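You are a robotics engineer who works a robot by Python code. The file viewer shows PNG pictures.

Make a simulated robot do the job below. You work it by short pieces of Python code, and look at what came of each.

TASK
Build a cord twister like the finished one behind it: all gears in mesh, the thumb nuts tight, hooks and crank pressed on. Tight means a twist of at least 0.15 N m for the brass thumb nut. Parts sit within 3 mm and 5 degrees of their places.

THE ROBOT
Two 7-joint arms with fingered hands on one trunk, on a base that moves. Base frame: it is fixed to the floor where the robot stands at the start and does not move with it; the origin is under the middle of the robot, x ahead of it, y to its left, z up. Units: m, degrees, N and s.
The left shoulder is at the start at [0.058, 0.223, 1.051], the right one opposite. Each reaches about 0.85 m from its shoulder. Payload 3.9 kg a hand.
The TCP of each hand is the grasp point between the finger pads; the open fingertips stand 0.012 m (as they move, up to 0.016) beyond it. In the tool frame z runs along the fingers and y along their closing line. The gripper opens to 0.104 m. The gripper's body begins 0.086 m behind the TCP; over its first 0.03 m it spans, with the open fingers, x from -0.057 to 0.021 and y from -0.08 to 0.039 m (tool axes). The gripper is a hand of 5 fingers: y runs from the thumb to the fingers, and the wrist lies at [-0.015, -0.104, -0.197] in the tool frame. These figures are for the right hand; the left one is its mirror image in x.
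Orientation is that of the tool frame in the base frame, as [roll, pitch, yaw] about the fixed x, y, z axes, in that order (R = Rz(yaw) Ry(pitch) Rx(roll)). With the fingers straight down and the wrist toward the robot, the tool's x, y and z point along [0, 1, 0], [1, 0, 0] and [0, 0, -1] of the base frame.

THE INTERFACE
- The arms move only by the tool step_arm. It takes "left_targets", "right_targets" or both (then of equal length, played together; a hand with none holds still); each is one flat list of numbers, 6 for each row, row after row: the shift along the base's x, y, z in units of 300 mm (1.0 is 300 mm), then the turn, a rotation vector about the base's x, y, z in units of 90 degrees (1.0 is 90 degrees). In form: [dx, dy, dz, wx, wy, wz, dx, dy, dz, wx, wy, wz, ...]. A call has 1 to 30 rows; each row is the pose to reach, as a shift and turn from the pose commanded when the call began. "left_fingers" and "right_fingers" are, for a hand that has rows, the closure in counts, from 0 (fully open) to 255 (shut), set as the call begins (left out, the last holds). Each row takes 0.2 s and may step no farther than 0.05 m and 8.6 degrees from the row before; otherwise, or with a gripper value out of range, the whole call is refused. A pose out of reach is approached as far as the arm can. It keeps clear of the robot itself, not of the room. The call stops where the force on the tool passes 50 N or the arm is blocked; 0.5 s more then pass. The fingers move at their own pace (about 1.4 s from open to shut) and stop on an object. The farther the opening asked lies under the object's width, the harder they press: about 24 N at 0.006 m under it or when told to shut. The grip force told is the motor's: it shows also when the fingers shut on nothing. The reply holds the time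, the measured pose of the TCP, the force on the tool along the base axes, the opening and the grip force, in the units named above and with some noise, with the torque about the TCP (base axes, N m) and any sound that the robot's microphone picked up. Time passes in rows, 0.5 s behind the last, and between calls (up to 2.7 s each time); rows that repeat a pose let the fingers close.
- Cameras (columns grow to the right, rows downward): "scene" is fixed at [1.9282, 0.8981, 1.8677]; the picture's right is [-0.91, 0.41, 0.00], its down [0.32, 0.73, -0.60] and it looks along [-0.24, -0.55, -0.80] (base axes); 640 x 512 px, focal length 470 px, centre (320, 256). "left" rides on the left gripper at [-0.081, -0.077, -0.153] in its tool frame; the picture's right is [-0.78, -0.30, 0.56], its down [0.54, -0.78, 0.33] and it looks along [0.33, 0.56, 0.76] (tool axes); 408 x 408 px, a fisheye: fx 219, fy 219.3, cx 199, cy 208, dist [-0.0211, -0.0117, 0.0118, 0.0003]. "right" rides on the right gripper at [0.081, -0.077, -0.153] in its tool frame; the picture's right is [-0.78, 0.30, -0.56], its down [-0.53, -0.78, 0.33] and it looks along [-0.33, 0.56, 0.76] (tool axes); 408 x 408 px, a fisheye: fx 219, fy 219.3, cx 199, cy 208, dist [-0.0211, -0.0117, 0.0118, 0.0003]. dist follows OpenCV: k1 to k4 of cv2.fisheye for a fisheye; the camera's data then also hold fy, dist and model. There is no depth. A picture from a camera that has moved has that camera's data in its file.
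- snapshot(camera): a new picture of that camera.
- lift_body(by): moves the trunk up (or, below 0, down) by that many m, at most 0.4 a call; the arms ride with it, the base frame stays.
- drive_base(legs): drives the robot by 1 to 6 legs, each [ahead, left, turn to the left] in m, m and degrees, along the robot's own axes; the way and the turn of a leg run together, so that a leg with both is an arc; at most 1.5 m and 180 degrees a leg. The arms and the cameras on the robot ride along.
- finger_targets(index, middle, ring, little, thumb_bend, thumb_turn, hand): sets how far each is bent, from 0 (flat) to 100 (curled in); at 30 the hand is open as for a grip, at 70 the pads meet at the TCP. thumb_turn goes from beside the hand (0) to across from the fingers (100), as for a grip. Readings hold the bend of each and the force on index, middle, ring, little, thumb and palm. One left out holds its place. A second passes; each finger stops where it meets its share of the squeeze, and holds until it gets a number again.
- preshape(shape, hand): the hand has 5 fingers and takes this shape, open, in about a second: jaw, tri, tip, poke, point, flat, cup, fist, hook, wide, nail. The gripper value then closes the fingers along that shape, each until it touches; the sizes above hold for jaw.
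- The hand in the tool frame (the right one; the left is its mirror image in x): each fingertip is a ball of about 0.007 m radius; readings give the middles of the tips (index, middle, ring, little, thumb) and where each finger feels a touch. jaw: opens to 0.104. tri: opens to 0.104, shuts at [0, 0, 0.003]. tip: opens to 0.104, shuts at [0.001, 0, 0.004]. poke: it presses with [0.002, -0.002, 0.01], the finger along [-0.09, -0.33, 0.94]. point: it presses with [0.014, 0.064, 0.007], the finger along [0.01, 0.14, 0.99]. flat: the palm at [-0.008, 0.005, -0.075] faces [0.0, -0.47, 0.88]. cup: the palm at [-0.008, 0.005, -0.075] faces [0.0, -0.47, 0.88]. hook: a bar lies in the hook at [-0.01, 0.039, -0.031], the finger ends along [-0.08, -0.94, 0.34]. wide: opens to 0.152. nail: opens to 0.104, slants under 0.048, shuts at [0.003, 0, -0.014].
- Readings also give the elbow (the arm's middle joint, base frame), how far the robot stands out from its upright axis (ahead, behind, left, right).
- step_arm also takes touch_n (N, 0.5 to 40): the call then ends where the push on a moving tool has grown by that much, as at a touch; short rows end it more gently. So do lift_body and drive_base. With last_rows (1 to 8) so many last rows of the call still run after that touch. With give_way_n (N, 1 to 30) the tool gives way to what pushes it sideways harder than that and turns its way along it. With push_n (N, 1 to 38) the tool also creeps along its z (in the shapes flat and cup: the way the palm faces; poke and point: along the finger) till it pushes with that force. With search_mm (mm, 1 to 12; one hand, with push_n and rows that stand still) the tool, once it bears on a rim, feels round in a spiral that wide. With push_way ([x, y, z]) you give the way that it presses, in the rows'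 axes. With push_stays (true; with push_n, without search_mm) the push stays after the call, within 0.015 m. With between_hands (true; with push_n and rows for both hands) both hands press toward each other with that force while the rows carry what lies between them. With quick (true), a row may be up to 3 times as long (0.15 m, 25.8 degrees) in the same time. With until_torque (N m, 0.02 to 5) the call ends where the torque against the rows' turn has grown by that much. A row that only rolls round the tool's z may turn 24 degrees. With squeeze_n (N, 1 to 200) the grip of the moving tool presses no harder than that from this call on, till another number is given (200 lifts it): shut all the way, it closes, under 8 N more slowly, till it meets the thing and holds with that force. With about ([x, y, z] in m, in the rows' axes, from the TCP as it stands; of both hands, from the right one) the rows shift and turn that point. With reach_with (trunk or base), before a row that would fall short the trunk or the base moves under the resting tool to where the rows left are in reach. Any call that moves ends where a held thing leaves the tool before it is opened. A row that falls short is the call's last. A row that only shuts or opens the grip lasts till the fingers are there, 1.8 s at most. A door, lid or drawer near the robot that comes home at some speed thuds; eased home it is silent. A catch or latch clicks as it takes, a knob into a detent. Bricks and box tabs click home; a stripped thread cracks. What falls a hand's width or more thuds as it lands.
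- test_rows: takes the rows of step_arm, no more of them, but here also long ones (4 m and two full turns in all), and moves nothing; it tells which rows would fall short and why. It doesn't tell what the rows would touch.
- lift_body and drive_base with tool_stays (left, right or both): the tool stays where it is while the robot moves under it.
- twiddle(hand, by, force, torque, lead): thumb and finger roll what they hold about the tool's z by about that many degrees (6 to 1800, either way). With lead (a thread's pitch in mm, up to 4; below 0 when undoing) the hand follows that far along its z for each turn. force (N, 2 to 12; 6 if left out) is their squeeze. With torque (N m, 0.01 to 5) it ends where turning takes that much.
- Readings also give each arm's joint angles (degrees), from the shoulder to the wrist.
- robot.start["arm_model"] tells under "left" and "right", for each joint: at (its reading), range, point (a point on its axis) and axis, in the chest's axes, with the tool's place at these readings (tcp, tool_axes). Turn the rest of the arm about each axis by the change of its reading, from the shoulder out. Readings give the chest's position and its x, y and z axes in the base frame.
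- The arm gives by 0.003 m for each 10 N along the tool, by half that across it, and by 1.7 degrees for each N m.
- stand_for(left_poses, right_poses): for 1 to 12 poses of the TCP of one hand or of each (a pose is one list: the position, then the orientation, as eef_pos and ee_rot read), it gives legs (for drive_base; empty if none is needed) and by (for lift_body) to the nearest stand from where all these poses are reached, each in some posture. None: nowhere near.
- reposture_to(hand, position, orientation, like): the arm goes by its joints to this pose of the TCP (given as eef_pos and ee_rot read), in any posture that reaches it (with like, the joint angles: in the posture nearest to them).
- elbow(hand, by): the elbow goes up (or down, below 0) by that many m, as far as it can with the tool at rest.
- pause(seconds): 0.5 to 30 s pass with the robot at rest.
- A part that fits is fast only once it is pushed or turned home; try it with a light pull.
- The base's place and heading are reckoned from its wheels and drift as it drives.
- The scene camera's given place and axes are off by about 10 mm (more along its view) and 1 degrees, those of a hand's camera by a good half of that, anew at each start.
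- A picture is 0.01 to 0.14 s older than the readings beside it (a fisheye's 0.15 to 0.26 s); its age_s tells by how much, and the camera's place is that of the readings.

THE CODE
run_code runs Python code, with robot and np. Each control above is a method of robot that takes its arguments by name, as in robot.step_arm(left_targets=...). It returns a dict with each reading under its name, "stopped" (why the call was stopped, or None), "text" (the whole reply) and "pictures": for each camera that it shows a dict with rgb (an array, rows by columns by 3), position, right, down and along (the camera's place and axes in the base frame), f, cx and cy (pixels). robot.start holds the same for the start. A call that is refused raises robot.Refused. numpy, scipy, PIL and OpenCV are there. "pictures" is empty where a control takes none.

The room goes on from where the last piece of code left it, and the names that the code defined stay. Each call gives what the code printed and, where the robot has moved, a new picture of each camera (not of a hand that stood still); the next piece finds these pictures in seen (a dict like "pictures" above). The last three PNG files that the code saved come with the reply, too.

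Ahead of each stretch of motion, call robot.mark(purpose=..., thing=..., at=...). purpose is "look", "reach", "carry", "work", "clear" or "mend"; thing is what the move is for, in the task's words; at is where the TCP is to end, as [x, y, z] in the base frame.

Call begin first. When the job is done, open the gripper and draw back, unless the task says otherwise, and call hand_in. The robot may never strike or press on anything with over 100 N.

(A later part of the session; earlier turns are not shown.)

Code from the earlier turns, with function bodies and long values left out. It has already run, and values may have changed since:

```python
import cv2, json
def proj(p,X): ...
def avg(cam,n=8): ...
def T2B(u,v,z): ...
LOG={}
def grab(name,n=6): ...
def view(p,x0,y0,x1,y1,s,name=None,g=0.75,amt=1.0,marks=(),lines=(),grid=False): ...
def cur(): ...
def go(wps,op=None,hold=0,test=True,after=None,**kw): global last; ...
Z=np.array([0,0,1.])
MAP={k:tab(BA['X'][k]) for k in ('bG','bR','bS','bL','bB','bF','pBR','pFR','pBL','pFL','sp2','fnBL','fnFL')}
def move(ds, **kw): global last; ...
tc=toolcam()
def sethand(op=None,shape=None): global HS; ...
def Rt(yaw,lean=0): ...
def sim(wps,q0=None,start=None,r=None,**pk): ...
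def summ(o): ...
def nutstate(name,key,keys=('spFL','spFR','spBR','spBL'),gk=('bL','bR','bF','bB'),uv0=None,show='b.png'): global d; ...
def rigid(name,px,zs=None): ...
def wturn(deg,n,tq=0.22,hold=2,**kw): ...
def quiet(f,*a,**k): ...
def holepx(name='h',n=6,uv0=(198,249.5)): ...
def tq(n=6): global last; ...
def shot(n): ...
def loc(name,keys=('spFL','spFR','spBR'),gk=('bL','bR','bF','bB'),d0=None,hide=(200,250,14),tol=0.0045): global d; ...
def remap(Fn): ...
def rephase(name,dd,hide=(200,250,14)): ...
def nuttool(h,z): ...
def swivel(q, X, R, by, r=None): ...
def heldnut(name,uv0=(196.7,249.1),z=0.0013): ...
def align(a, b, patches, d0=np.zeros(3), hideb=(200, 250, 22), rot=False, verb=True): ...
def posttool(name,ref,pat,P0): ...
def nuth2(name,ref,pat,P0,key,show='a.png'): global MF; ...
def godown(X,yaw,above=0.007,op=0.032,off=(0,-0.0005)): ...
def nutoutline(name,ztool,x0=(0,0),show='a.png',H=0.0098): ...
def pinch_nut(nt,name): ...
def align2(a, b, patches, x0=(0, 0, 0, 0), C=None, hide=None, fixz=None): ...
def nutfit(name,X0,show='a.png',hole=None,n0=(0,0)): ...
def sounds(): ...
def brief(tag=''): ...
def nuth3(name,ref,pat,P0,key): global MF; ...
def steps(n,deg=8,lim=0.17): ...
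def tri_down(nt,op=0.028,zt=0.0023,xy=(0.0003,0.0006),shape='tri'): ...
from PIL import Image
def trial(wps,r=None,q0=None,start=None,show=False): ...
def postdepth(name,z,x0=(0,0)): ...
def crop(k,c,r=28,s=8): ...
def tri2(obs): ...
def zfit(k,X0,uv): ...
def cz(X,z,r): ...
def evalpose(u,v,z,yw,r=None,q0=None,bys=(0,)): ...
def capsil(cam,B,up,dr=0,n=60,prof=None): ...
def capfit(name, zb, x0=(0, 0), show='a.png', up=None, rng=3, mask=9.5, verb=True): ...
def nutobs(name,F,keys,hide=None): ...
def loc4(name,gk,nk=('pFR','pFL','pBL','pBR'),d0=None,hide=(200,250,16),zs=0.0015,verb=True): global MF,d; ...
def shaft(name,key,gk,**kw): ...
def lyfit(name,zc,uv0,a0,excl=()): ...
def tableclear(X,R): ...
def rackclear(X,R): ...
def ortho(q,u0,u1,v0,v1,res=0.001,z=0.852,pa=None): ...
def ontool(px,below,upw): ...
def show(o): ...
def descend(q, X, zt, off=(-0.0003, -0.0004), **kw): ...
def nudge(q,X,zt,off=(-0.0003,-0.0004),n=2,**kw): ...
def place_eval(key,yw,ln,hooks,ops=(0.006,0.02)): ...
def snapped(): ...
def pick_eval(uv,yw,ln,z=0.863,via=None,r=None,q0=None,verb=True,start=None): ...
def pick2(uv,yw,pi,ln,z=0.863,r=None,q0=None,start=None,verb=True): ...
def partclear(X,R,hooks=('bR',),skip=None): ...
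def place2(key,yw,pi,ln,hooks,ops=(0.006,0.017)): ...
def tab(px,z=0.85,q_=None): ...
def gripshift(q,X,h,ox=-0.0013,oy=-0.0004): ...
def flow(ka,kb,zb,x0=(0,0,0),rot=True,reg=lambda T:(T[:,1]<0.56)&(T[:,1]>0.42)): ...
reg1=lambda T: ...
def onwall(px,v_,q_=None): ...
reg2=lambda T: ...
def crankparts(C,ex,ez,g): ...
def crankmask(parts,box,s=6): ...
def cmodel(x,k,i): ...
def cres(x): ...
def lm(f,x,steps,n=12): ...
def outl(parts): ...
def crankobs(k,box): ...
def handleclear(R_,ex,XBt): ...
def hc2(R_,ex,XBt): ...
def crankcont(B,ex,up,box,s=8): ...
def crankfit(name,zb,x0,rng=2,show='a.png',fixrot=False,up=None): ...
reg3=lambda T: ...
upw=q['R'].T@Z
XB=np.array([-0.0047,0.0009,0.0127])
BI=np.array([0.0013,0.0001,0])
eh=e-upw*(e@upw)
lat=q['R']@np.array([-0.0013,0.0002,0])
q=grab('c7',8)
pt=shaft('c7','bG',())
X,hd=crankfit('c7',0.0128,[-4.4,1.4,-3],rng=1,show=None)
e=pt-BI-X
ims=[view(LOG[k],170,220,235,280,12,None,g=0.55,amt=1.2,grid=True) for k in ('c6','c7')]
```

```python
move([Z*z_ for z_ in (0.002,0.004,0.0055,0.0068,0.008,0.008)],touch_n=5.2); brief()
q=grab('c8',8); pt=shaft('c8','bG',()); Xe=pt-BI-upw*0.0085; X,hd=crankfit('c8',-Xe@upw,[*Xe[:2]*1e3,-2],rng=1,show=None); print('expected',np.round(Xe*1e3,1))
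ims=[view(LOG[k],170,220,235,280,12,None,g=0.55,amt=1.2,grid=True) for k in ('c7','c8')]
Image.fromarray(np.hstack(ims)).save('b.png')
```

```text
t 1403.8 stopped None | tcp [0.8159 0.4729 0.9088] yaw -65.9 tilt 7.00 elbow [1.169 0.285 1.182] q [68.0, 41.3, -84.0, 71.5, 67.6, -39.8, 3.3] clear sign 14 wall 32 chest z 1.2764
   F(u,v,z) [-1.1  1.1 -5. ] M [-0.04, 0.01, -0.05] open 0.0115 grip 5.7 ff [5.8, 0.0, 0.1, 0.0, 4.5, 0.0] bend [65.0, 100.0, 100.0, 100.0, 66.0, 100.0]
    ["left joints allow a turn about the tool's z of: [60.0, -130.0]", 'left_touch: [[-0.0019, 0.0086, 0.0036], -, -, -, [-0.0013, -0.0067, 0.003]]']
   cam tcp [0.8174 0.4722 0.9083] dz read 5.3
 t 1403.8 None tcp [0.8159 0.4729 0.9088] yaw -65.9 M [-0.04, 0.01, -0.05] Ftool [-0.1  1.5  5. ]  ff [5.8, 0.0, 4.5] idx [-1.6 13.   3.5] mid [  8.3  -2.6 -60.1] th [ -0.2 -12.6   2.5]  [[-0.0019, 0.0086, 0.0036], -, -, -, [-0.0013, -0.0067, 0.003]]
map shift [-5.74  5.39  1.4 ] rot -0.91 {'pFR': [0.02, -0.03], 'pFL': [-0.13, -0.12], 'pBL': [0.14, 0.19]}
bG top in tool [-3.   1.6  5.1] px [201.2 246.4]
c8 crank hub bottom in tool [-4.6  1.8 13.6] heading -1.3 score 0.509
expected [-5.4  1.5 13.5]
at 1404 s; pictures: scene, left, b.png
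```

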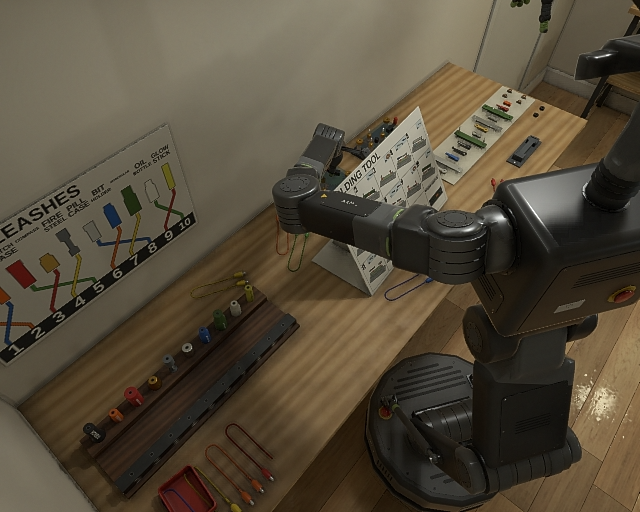

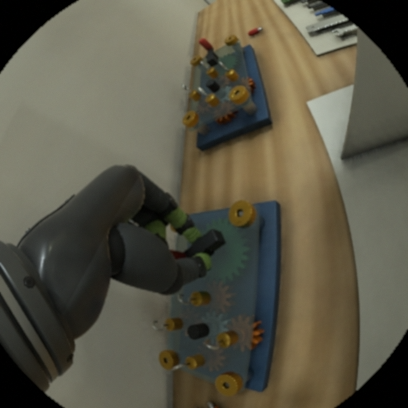

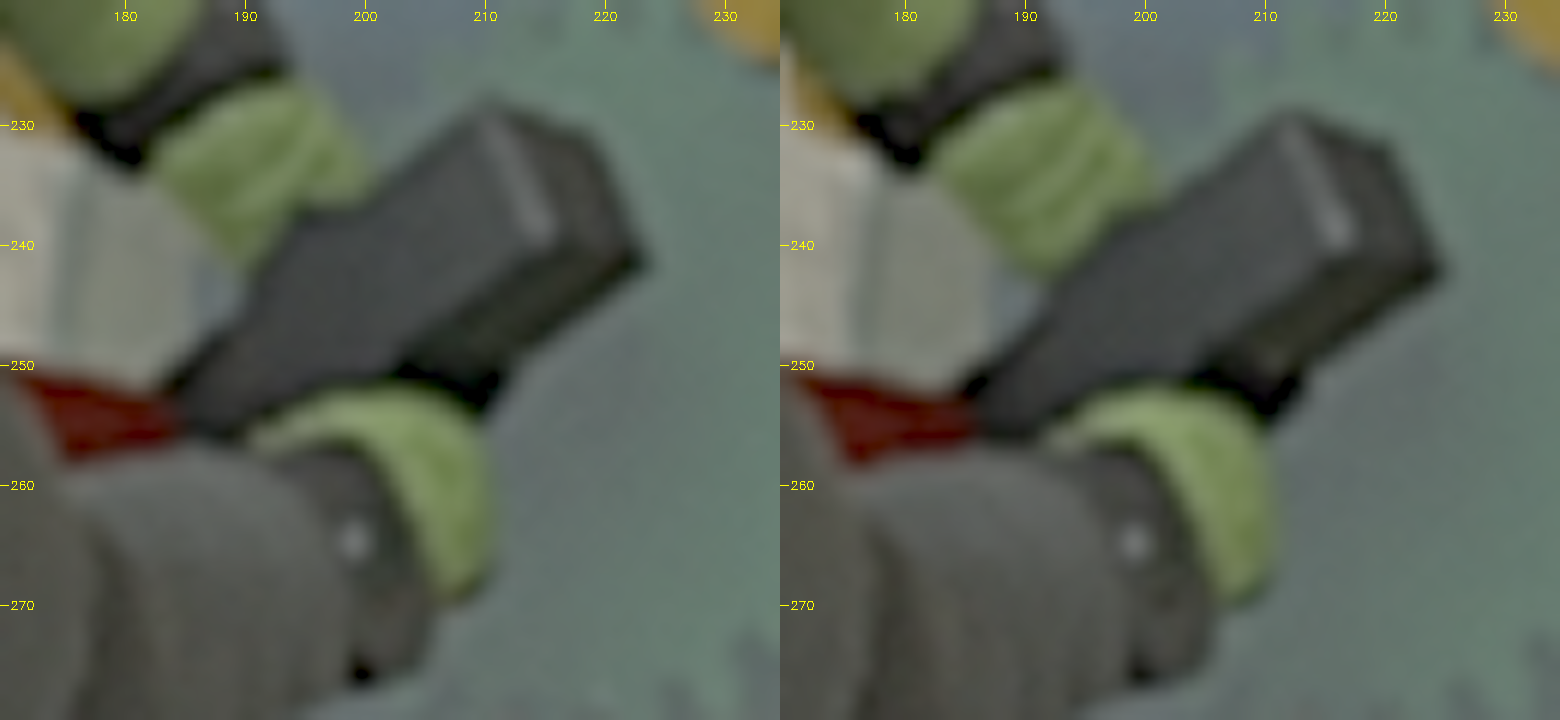

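```python
robot.mark(purpose='clear',thing='crank',at=[float(x) for x in cur()[0]+Z*0.06])
move([-Z*0.002,-Z*0.003],op=0.024); brief(); sethand(0.024)
q=grab('c9',8); pt=shaft('c9','bG',()); Xe=pt-BI-upw*0.0085; X,hd=crankfit('c9',-Xe@upw,[*Xe[:2]*1e3,-2],rng=1); print('expected',np.round(Xe*1e3,1))
t,R=cur()
for end in [(0.93,0.465,1.0,-55),(0.95,0.46,1.02,-55)]:
    W=[(t+Z*0.055,R),(T2B(*end[:3]),Rt(end[3],0))]; o=sim(W); print(len(o),summ(o))
show(o)
```

```text
t 1405.3 stopped None | tcp [0.8161 0.4737 0.9078] yaw -65.9 tilt 7.00 elbow [1.172 0.282 1.181] q [67.8, 41.2, -83.9, 71.3, 67.6, -39.5, 3.1] clear sign 13 wall 31 chest z 1.2769
   F(u,v,z) [-1.  -0.5  0.5] M [0.01, -0.02, 0.0] open 0.0229 grip 0.1 ff [0.0, 0.0, 0.0, 0.0, 0.0, 0.1] bend [60.0, 95.0, 95.0, 96.0, 61.0, 100.0]
    ["left joints allow a turn about the tool's z of: [60.0, -130.0]"]
   cam tcp [0.817  0.4725 0.9061] dz read -1.0
 t 1405.3 None tcp [0.8161 0.4737 0.9078] yaw -65.9 M [0.01, -0.02, 0.0] Ftool [-0.8  0.7 -0.6]  ff [0.0, 0.0, 0.0] idx [-0.4 18.7  4. ] mid [  8.8  -2.9 -50.5] th [  0.6 -20.3   3.6] 
map shift [-7.16  6.25  0.16] rot -0.96 {'pFR': [-0.01, -0.02], 'pFL': [-0.07, -0.06], 'pBL': [0.1, 0.1]}
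bG top in tool [-2.8  2.8  4.2] px [200.  245.1]
c9 crank hub bottom in tool [-4.4  2.6 12.7] heading -1.9 score 0.522
expected [-5.2  2.7 12.6]
6 sign 17 wall 32 self 279 err 0.000 lim 52 endq [ 72  63 -80  92  75 -48  12]
7 sign 17 wall 32 self 279 err 0.000 lim 49 endq [ 73  67 -79  95  77 -50  11]
    [0.817 0.472 0.925] -66 [ 69  42 -84  73  68 -41   3] [1.17 0.29 1.19] [22. 32.] 279 0.0
    [0.824 0.472 0.953] -66 [ 72  44 -83  76  69 -45   4] [1.18 0.29 1.2 ] [17. 33.] 286 0.0
    [0.845 0.47  0.973] -64 [ 73  49 -82  81  70 -47   7] [1.21 0.29 1.21] [18. 33.] 296 0.0
    [0.875 0.467 0.987] -61 [ 73  54 -81  86  71 -48   9] [1.24 0.28 1.22] [25. 34.] 304 0.0
    [0.906 0.464 1.   ] -59 [ 73  59 -80  90  73 -49  10] [1.27 0.27 1.23] [37. 35.] 311 0.0
    [0.936 0.461 1.014] -56 [ 73  65 -79  94  76 -49  11] [1.29 0.26 1.24] [51. 36.] 318 0.0
    [0.95 0.46 1.02] -55 [ 73  67 -79  95  77 -50  11] [1.3  0.26 1.24] [57. 37.] 320 0.0
at 1405 s; pictures: scene, left, a.png
```

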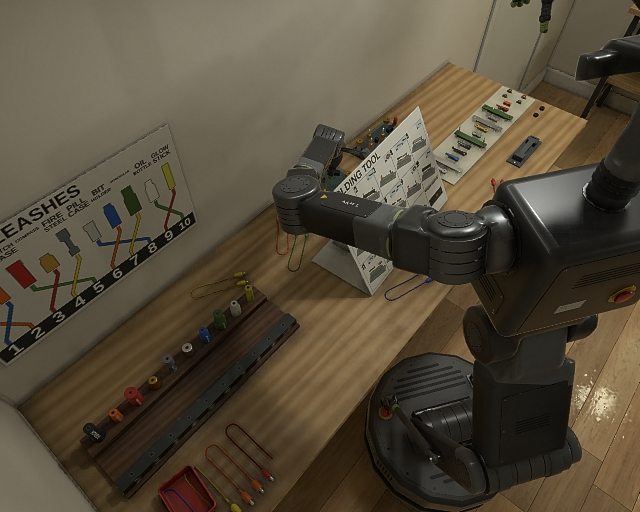

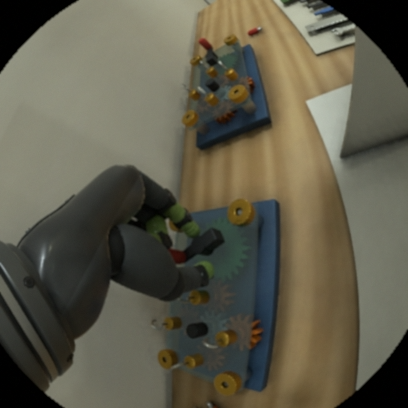

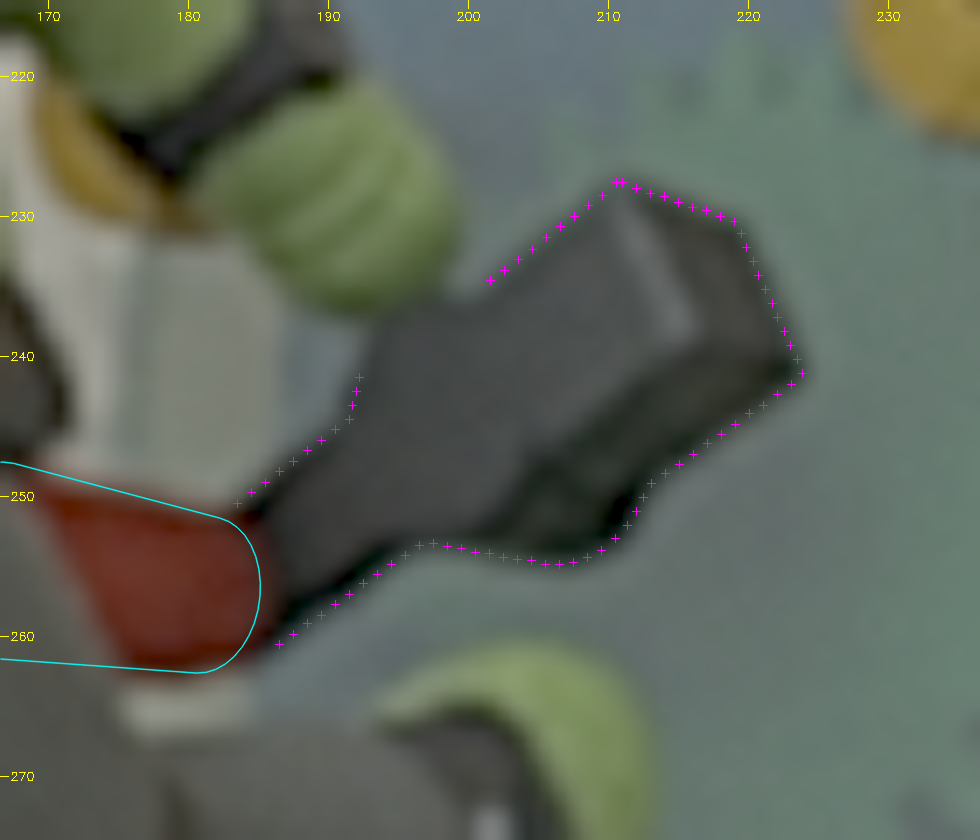

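```python
W=[(t+Z*0.055,R),(T2B(0.93,0.47,0.99),Rt(-55,0))]; print(summ(sim(W)))
robot.mark(purpose='clear',thing='crank',at=[float(x) for x in W[-1][0]])
go(W,hold=1); brief()
q=grab('z0',12); view(q,0,0,408,408,3,'b.png'); view(q,190,140,310,330,7,'a.png',g=0.65,amt=1.3,grid=True)
```

```text
sign 18 wall 27 self 279 err 0.000 lim 54 endq [ 71  62 -80  90  75 -47  11]
t 1407.1 stopped None | tcp [0.9296 0.4698 0.9911] yaw -54.8 tilt 0.10 elbow [1.281 0.266 1.224] q [71.4, 62.7, -79.8, 90.3, 74.6, -47.0, 10.9] clear sign 42 wall 27 chest z 1.276
   F(u,v,z) [ 0.   0.  -0.3] M [0.01, 0.0, -0.03] open 0.023 grip 0.2 ff [0.1, 0.0, 0.0, 0.0, 0.0, 0.0] bend [60.0, 93.0, 95.0, 96.0, 61.0, 100.0]
    ["left joints allow a turn about the tool's z of: [100.0, -170.0]"]
   cam tcp [0.9307 0.4698 0.9879] yaw -54.9 z axis [ 0.0004 -0.0004 -1.    ]
 t 1407.1 None tcp [0.9296 0.4698 0.9911] yaw -54.8 M [0.01, 0.0, -0.03] Ftool [ 0.  -0.   0.3]  ff [0.1, 0.0, 0.0] idx [-0.4 18.7  4. ] mid [  8.4  -4.1 -47.4] th [  0.6 -20.3   3.6]
at 1407 s; pictures: scene, left, b.png, a.png
```

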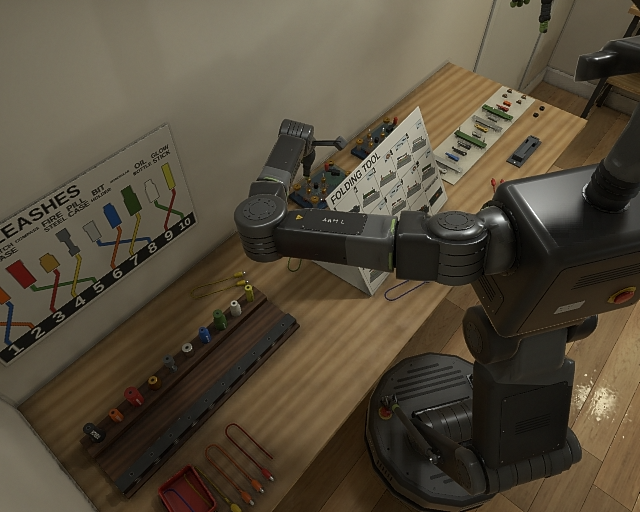

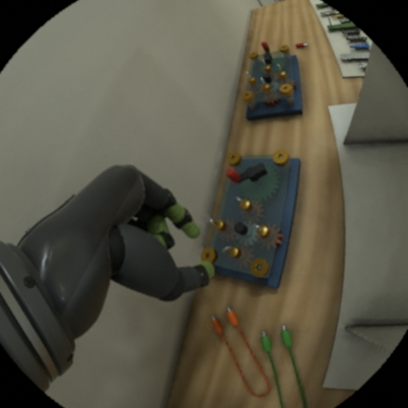

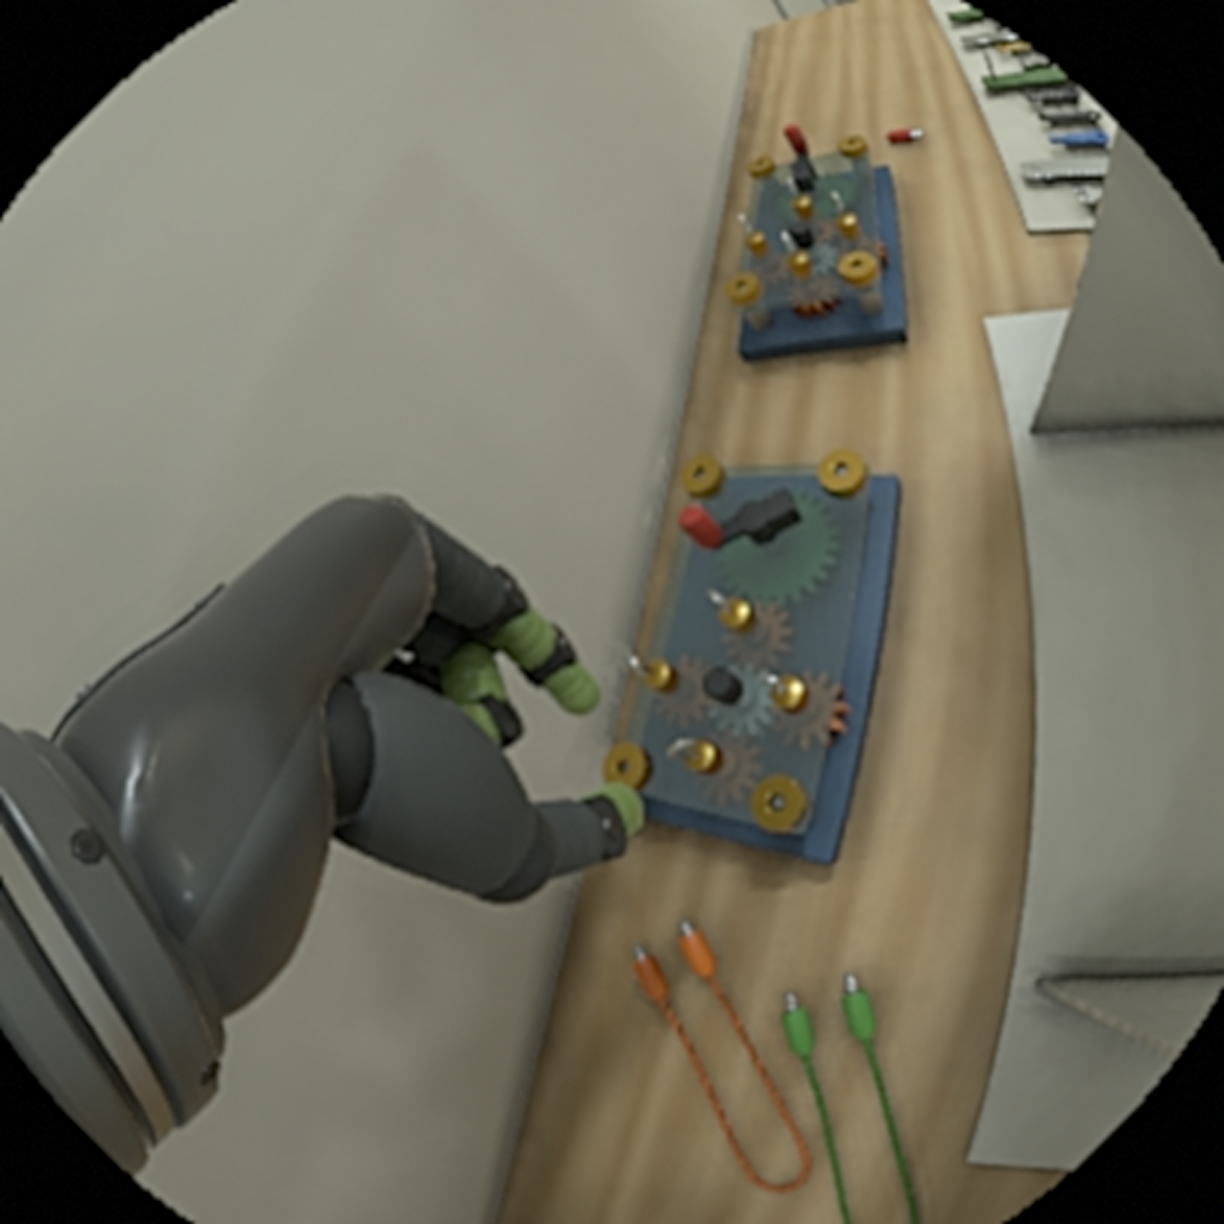

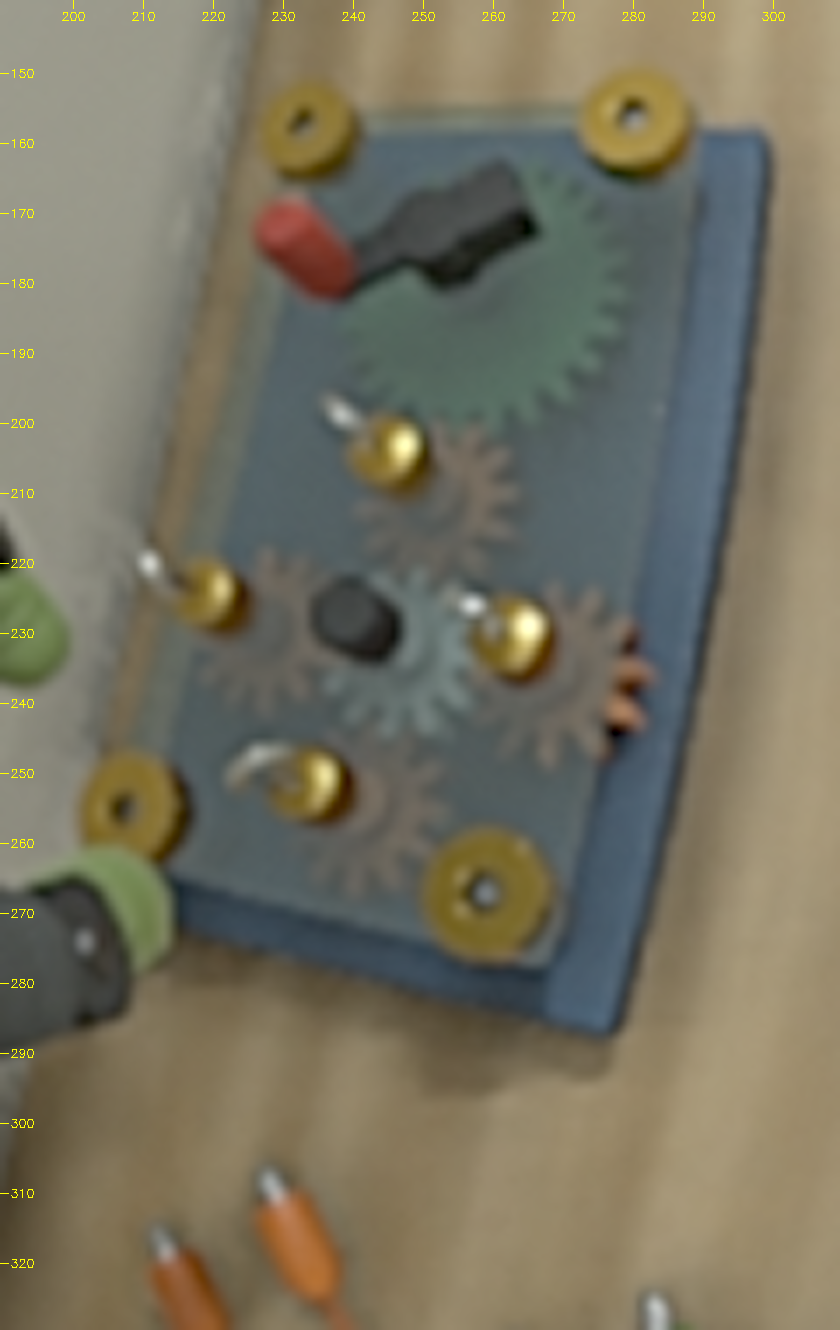

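```python
t_,R_=loc4('z0',()); upw=R_.T@Z; L=[]
for k in ('bR','bL','bF','bB'):
    pt=R_.T@(MF([*MAP[k][:2],0.8932])-t_)-[0.0009,0,0]; X=capfit('z0',-pt@upw,x0=pt[:2]*1e3,rng=1,show=None,verb=False); print(k,'off (mm)',np.round((X-pt)*1e3,1)); c=capsil(tc,pt,upw); L.append(np.r_[c,c[:1]])
pt=R_.T@(MF([*MAP['bG'][:2],0.893])-t_)-[0.001,0,0]; X,hd=crankfit('z0',-pt@upw,[*pt[:2]*1e3,9],rng=1,show=None); print('crank off',np.round((X-pt)*1e3,1))
a=view(q,200,145,300,290,7,None,g=0.65,amt=1.3,lines=L); b=view(q,235,30,320,130,10,None,g=0.65,amt=1.3)
Image.fromarray(np.hstack([a[:1000],b])).save('a.png')
s1=avg('scene',6); s0=robot.start['pictures']['scene']['rgb']
Image.fromarray(np.hstack([cv2.resize(np.asarray(s0),None,fx=1.5,fy=1.5,interpolation=cv2.INTER_CUBIC),cv2.resize(s1['rgbf'].astype(np.uint8),None,fx=1.5,fy=1.5,interpolation=cv2.INTER_CUBIC)])).save('b.png')
```

```text
map shift [-7.69  6.45 -0.66] rot -0.98 {'pFR': [0.01, -0.07], 'pFL': [-0.12, -0.27], 'pBL': [0.05, 0.43], 'pBR': [0.07, 0.06]}
bR off (mm) [0.  0.1 0.1]
bL off (mm) [0.3 0.1 0. ]
bF off (mm) [-0.3 -0.   0. ]
bB off (mm) [-0.1 -0.5  0.1]
z0 crank hub bottom in tool [-66.3  96.2  95.7] heading 7.8 score 0.372
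crank off [ 0.8 -1.   0.1]
at 1407 s; pictures: a.png, b.png
```

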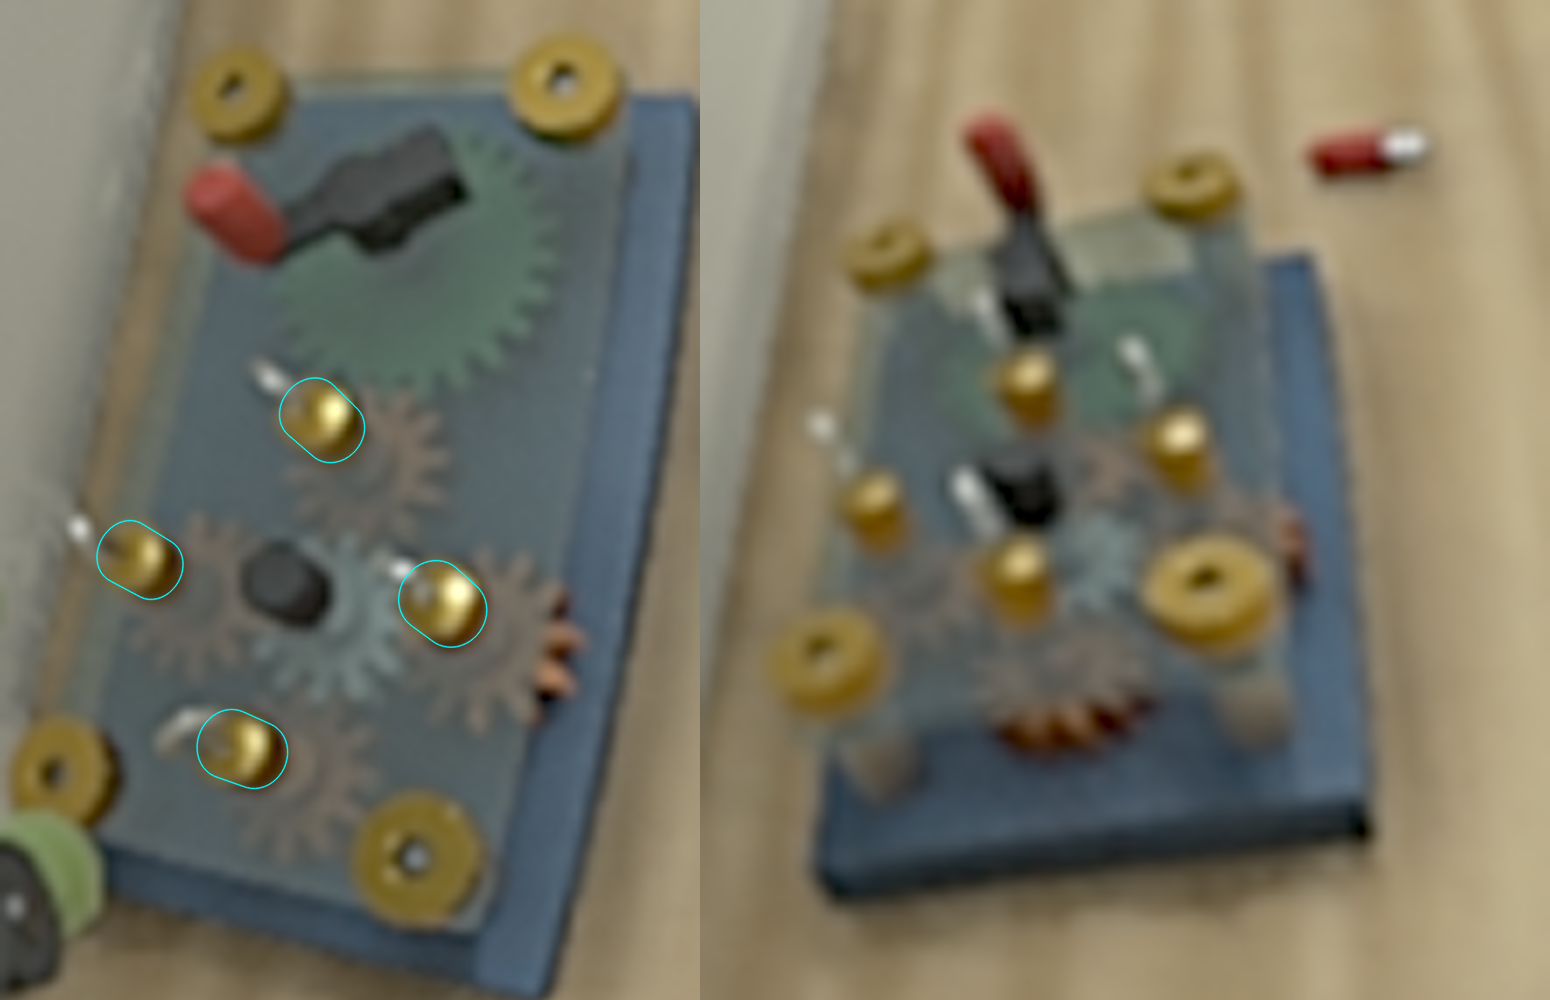

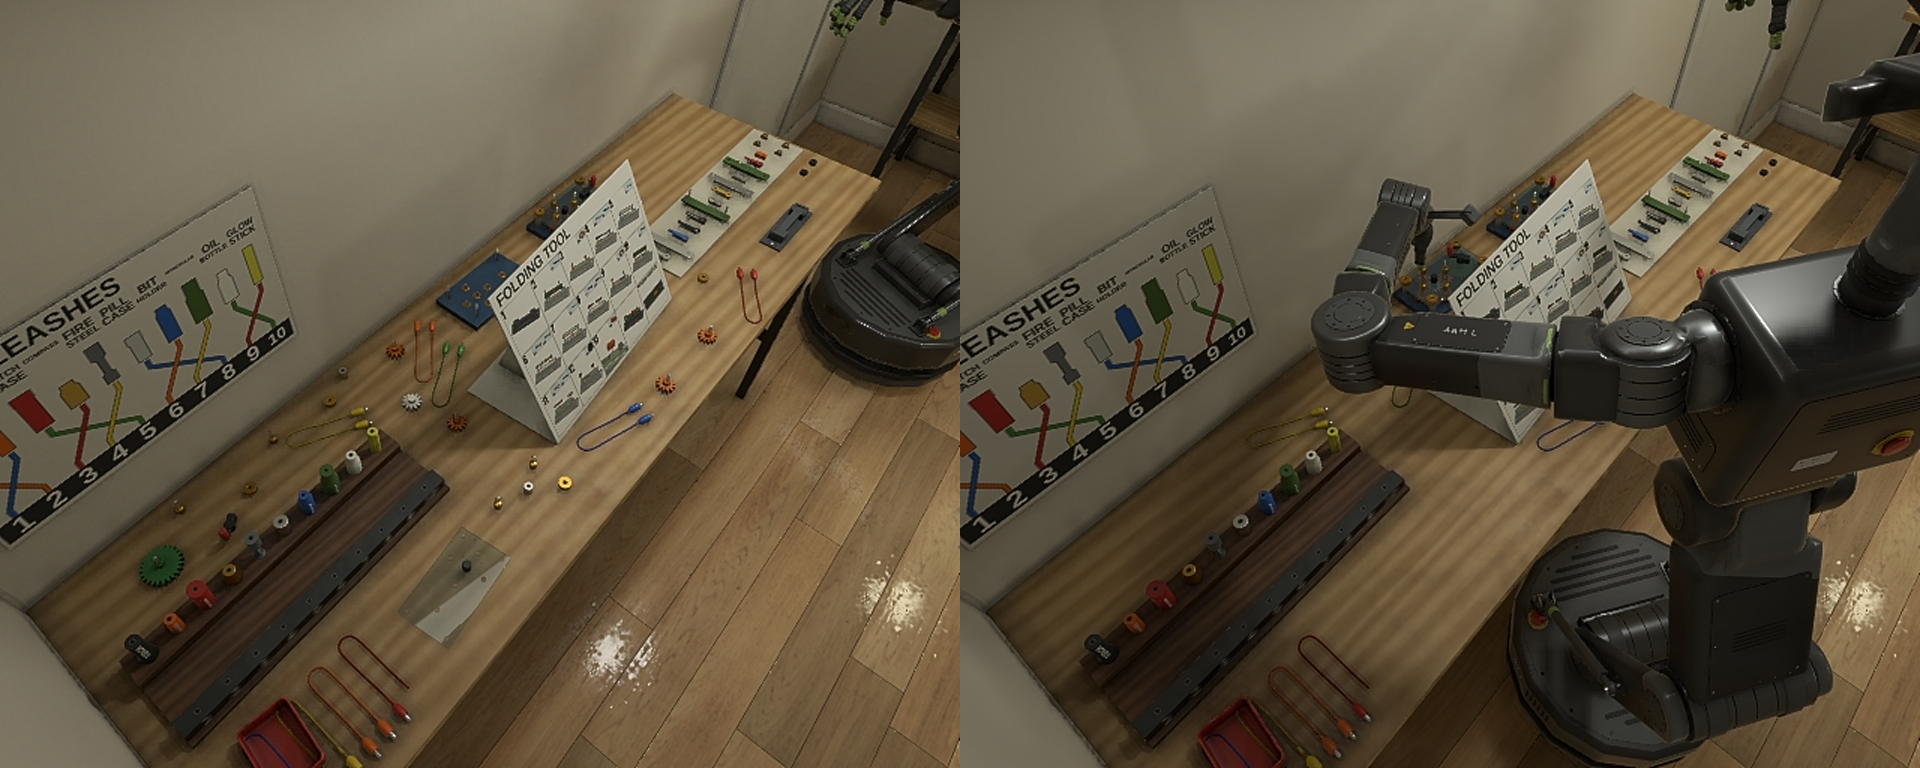

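```python
sethand(0.104)
W=[(T2B(1.10,0.45,1.02),Rt(-62,0)),(T2B(1.22,0.36,1.05),Rt(-75,0))]; o=sim(W); print(len(o),summ(o)); show(o)
```

```text
10 sign 42 wall 29 self 320 err 0.000 lim 36 endq [ 70 111 -83 105 126 -54 -59]
    [0.95  0.467 0.992] -56 [ 71  66 -80  92  77 -46   8] [1.3  0.26 1.23] [42. 29.] 321 0.0
    [0.986 0.463 0.998] -57 [ 70  71 -79  94  82 -45   1] [1.33 0.24 1.24] [46. 33.] 329 0.0
    [1.021 0.459 1.005] -59 [ 69  77 -78  96  88 -45  -6] [1.35 0.23 1.25] [50. 37.] 325 0.0
    [1.056 0.455 1.012] -60 [ 69  82 -78  97  94 -45 -14] [1.37 0.21 1.26] [54. 41.] 325 0.0
    [1.091 0.448 1.018] -62 [ 68  87 -78  98 101 -45 -22] [1.39 0.19 1.27] [65. 47.] 326 0.0
    [1.122 0.433 1.025] -64 [ 68  92 -78  99 107 -46 -30] [1.41 0.17 1.28] [87. 62.] 324 0.0
    [1.15  0.412 1.033] -67 [ 68  98 -79 102 113 -47 -39] [1.43 0.14 1.29] [113.  83.] 320 0.0
    [1.179 0.391 1.04 ] -71 [ 68 103 -80 103 119 -49 -47] [1.44 0.12 1.3 ] [107. 104.] 321 0.0
    [1.207 0.37  1.047] -74 [ 70 108 -82 105 124 -52 -55] [1.45 0.09 1.31] [109. 125.] 326 0.0
    [1.22 0.36 1.05] -75 [ 70 111 -83 105 126 -54 -59] [1.45 0.08 1.31] [111. 135.] 330 0.0
at 1407 s; pictures: none, as the robot has not moved
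```

```python
robot.mark(purpose='clear',thing='cord twister',at=[float(x) for x in W[-1][0]])
go(W,op=0.104,hold=1); brief()
q=grab('z1',10); view(q,0,0,408,408,3,'b.png')
s=avg('scene',8); view(s,270,100,420,230,7,'a.png',g=0.7)
```

```text
t 1410.3 stopped None | tcp [1.2182 0.3612 1.0524] yaw -75.1 tilt 0.22 elbow [1.456 0.079 1.309] q [70.7, 110.6, -81.8, 105.1, 125.3, -54.8, -57.8] clear sign 110 wall 134 chest z 1.2755
   F(u,v,z) [-0.8 -0.5 -0.3] M [0.02, 0.02, 0.03] open 0.094 grip 0.0 ff [0.1, 0.0, 0.1, 0.0, 0.0, 0.0] bend [33.0, 93.0, 95.0, 96.0, 35.0, 97.0]
    ["left joints allow a turn about the tool's z of: [150.0, -40.0]"]
   cam tcp [1.2206 0.3596 1.0523] yaw -75.0 z axis [-0.0008 -0.0002 -1.    ]
 t 1410.3 None tcp [1.2182 0.3612 1.0524] yaw -75.1 M [0.02, 0.02, 0.03] Ftool [-0.7  0.6  0.3]  ff [0.1, 0.0, 0.0] idx [-0.2 54.1  3.8] mid [  8.4  -4.1 -47.4] th [  0.  -59.2   0.5]
at 1414 s; pictures: scene, left, b.png, a.png
```

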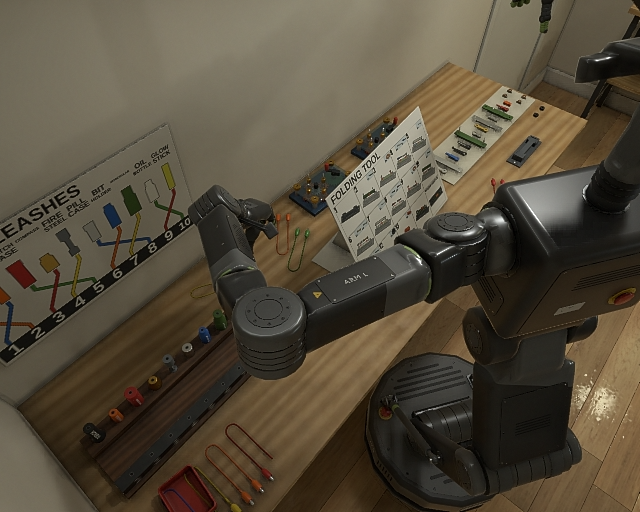

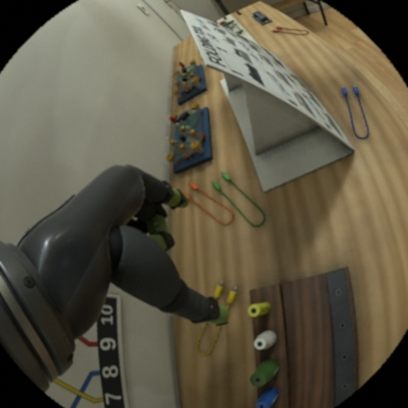

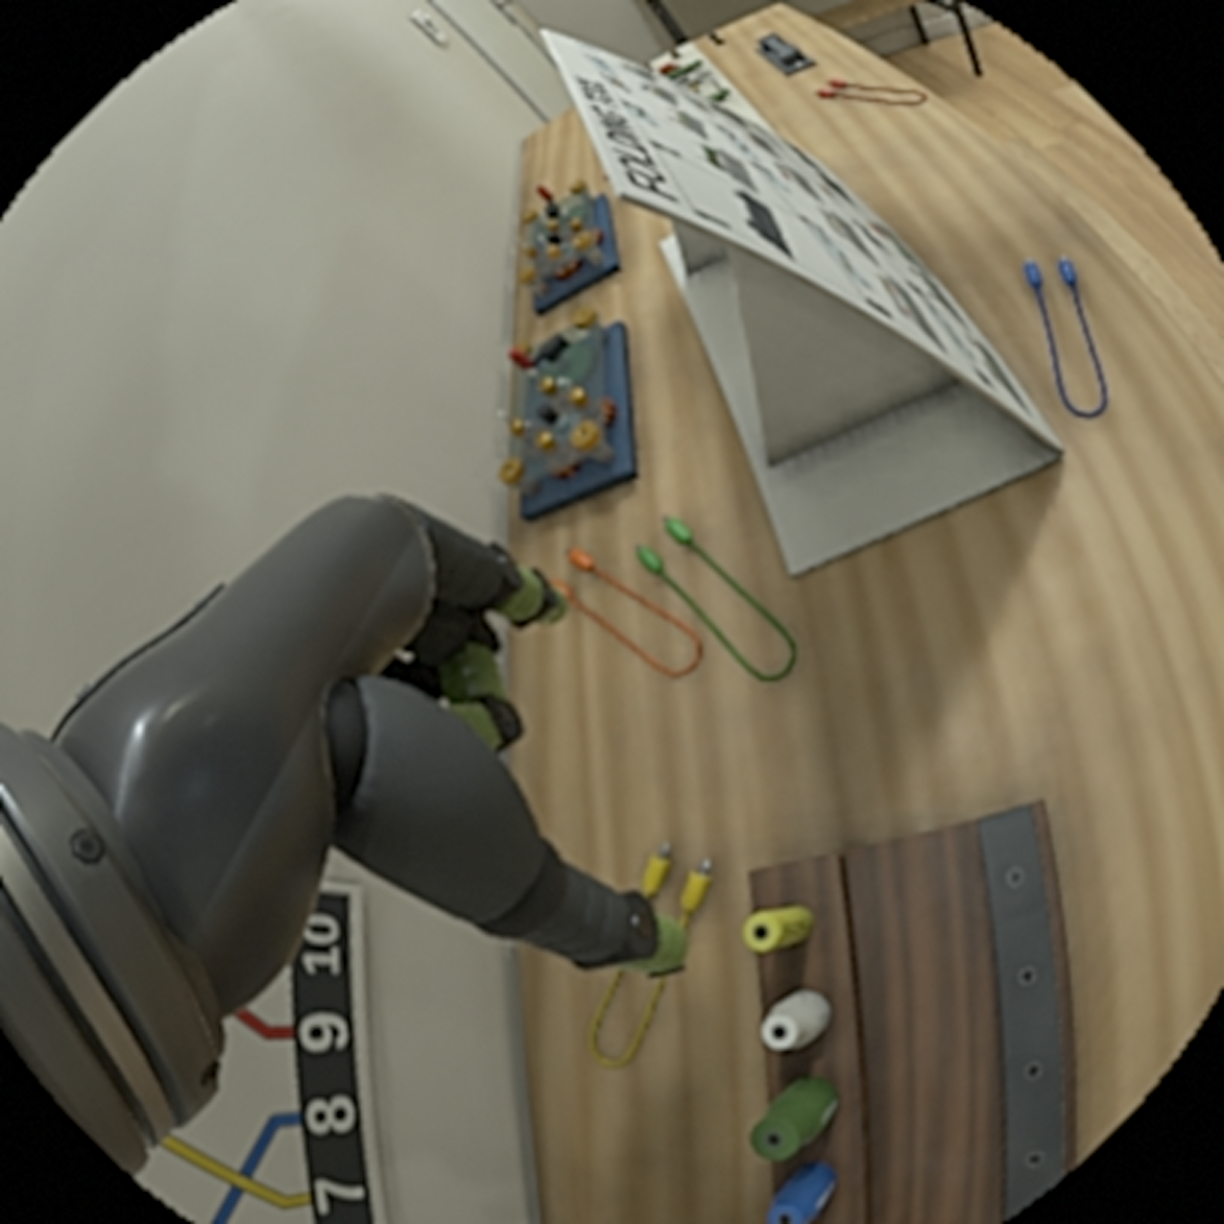

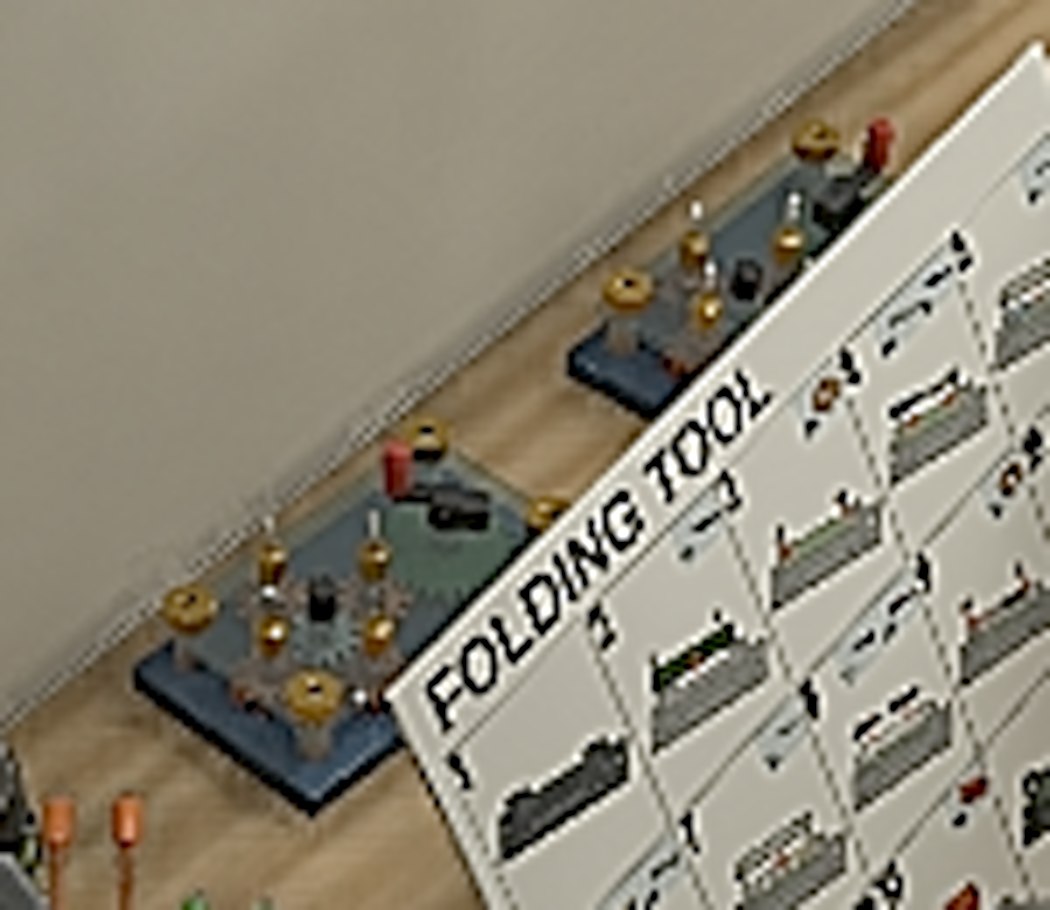

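Request:
hand_in()

```text
Handed in.
```

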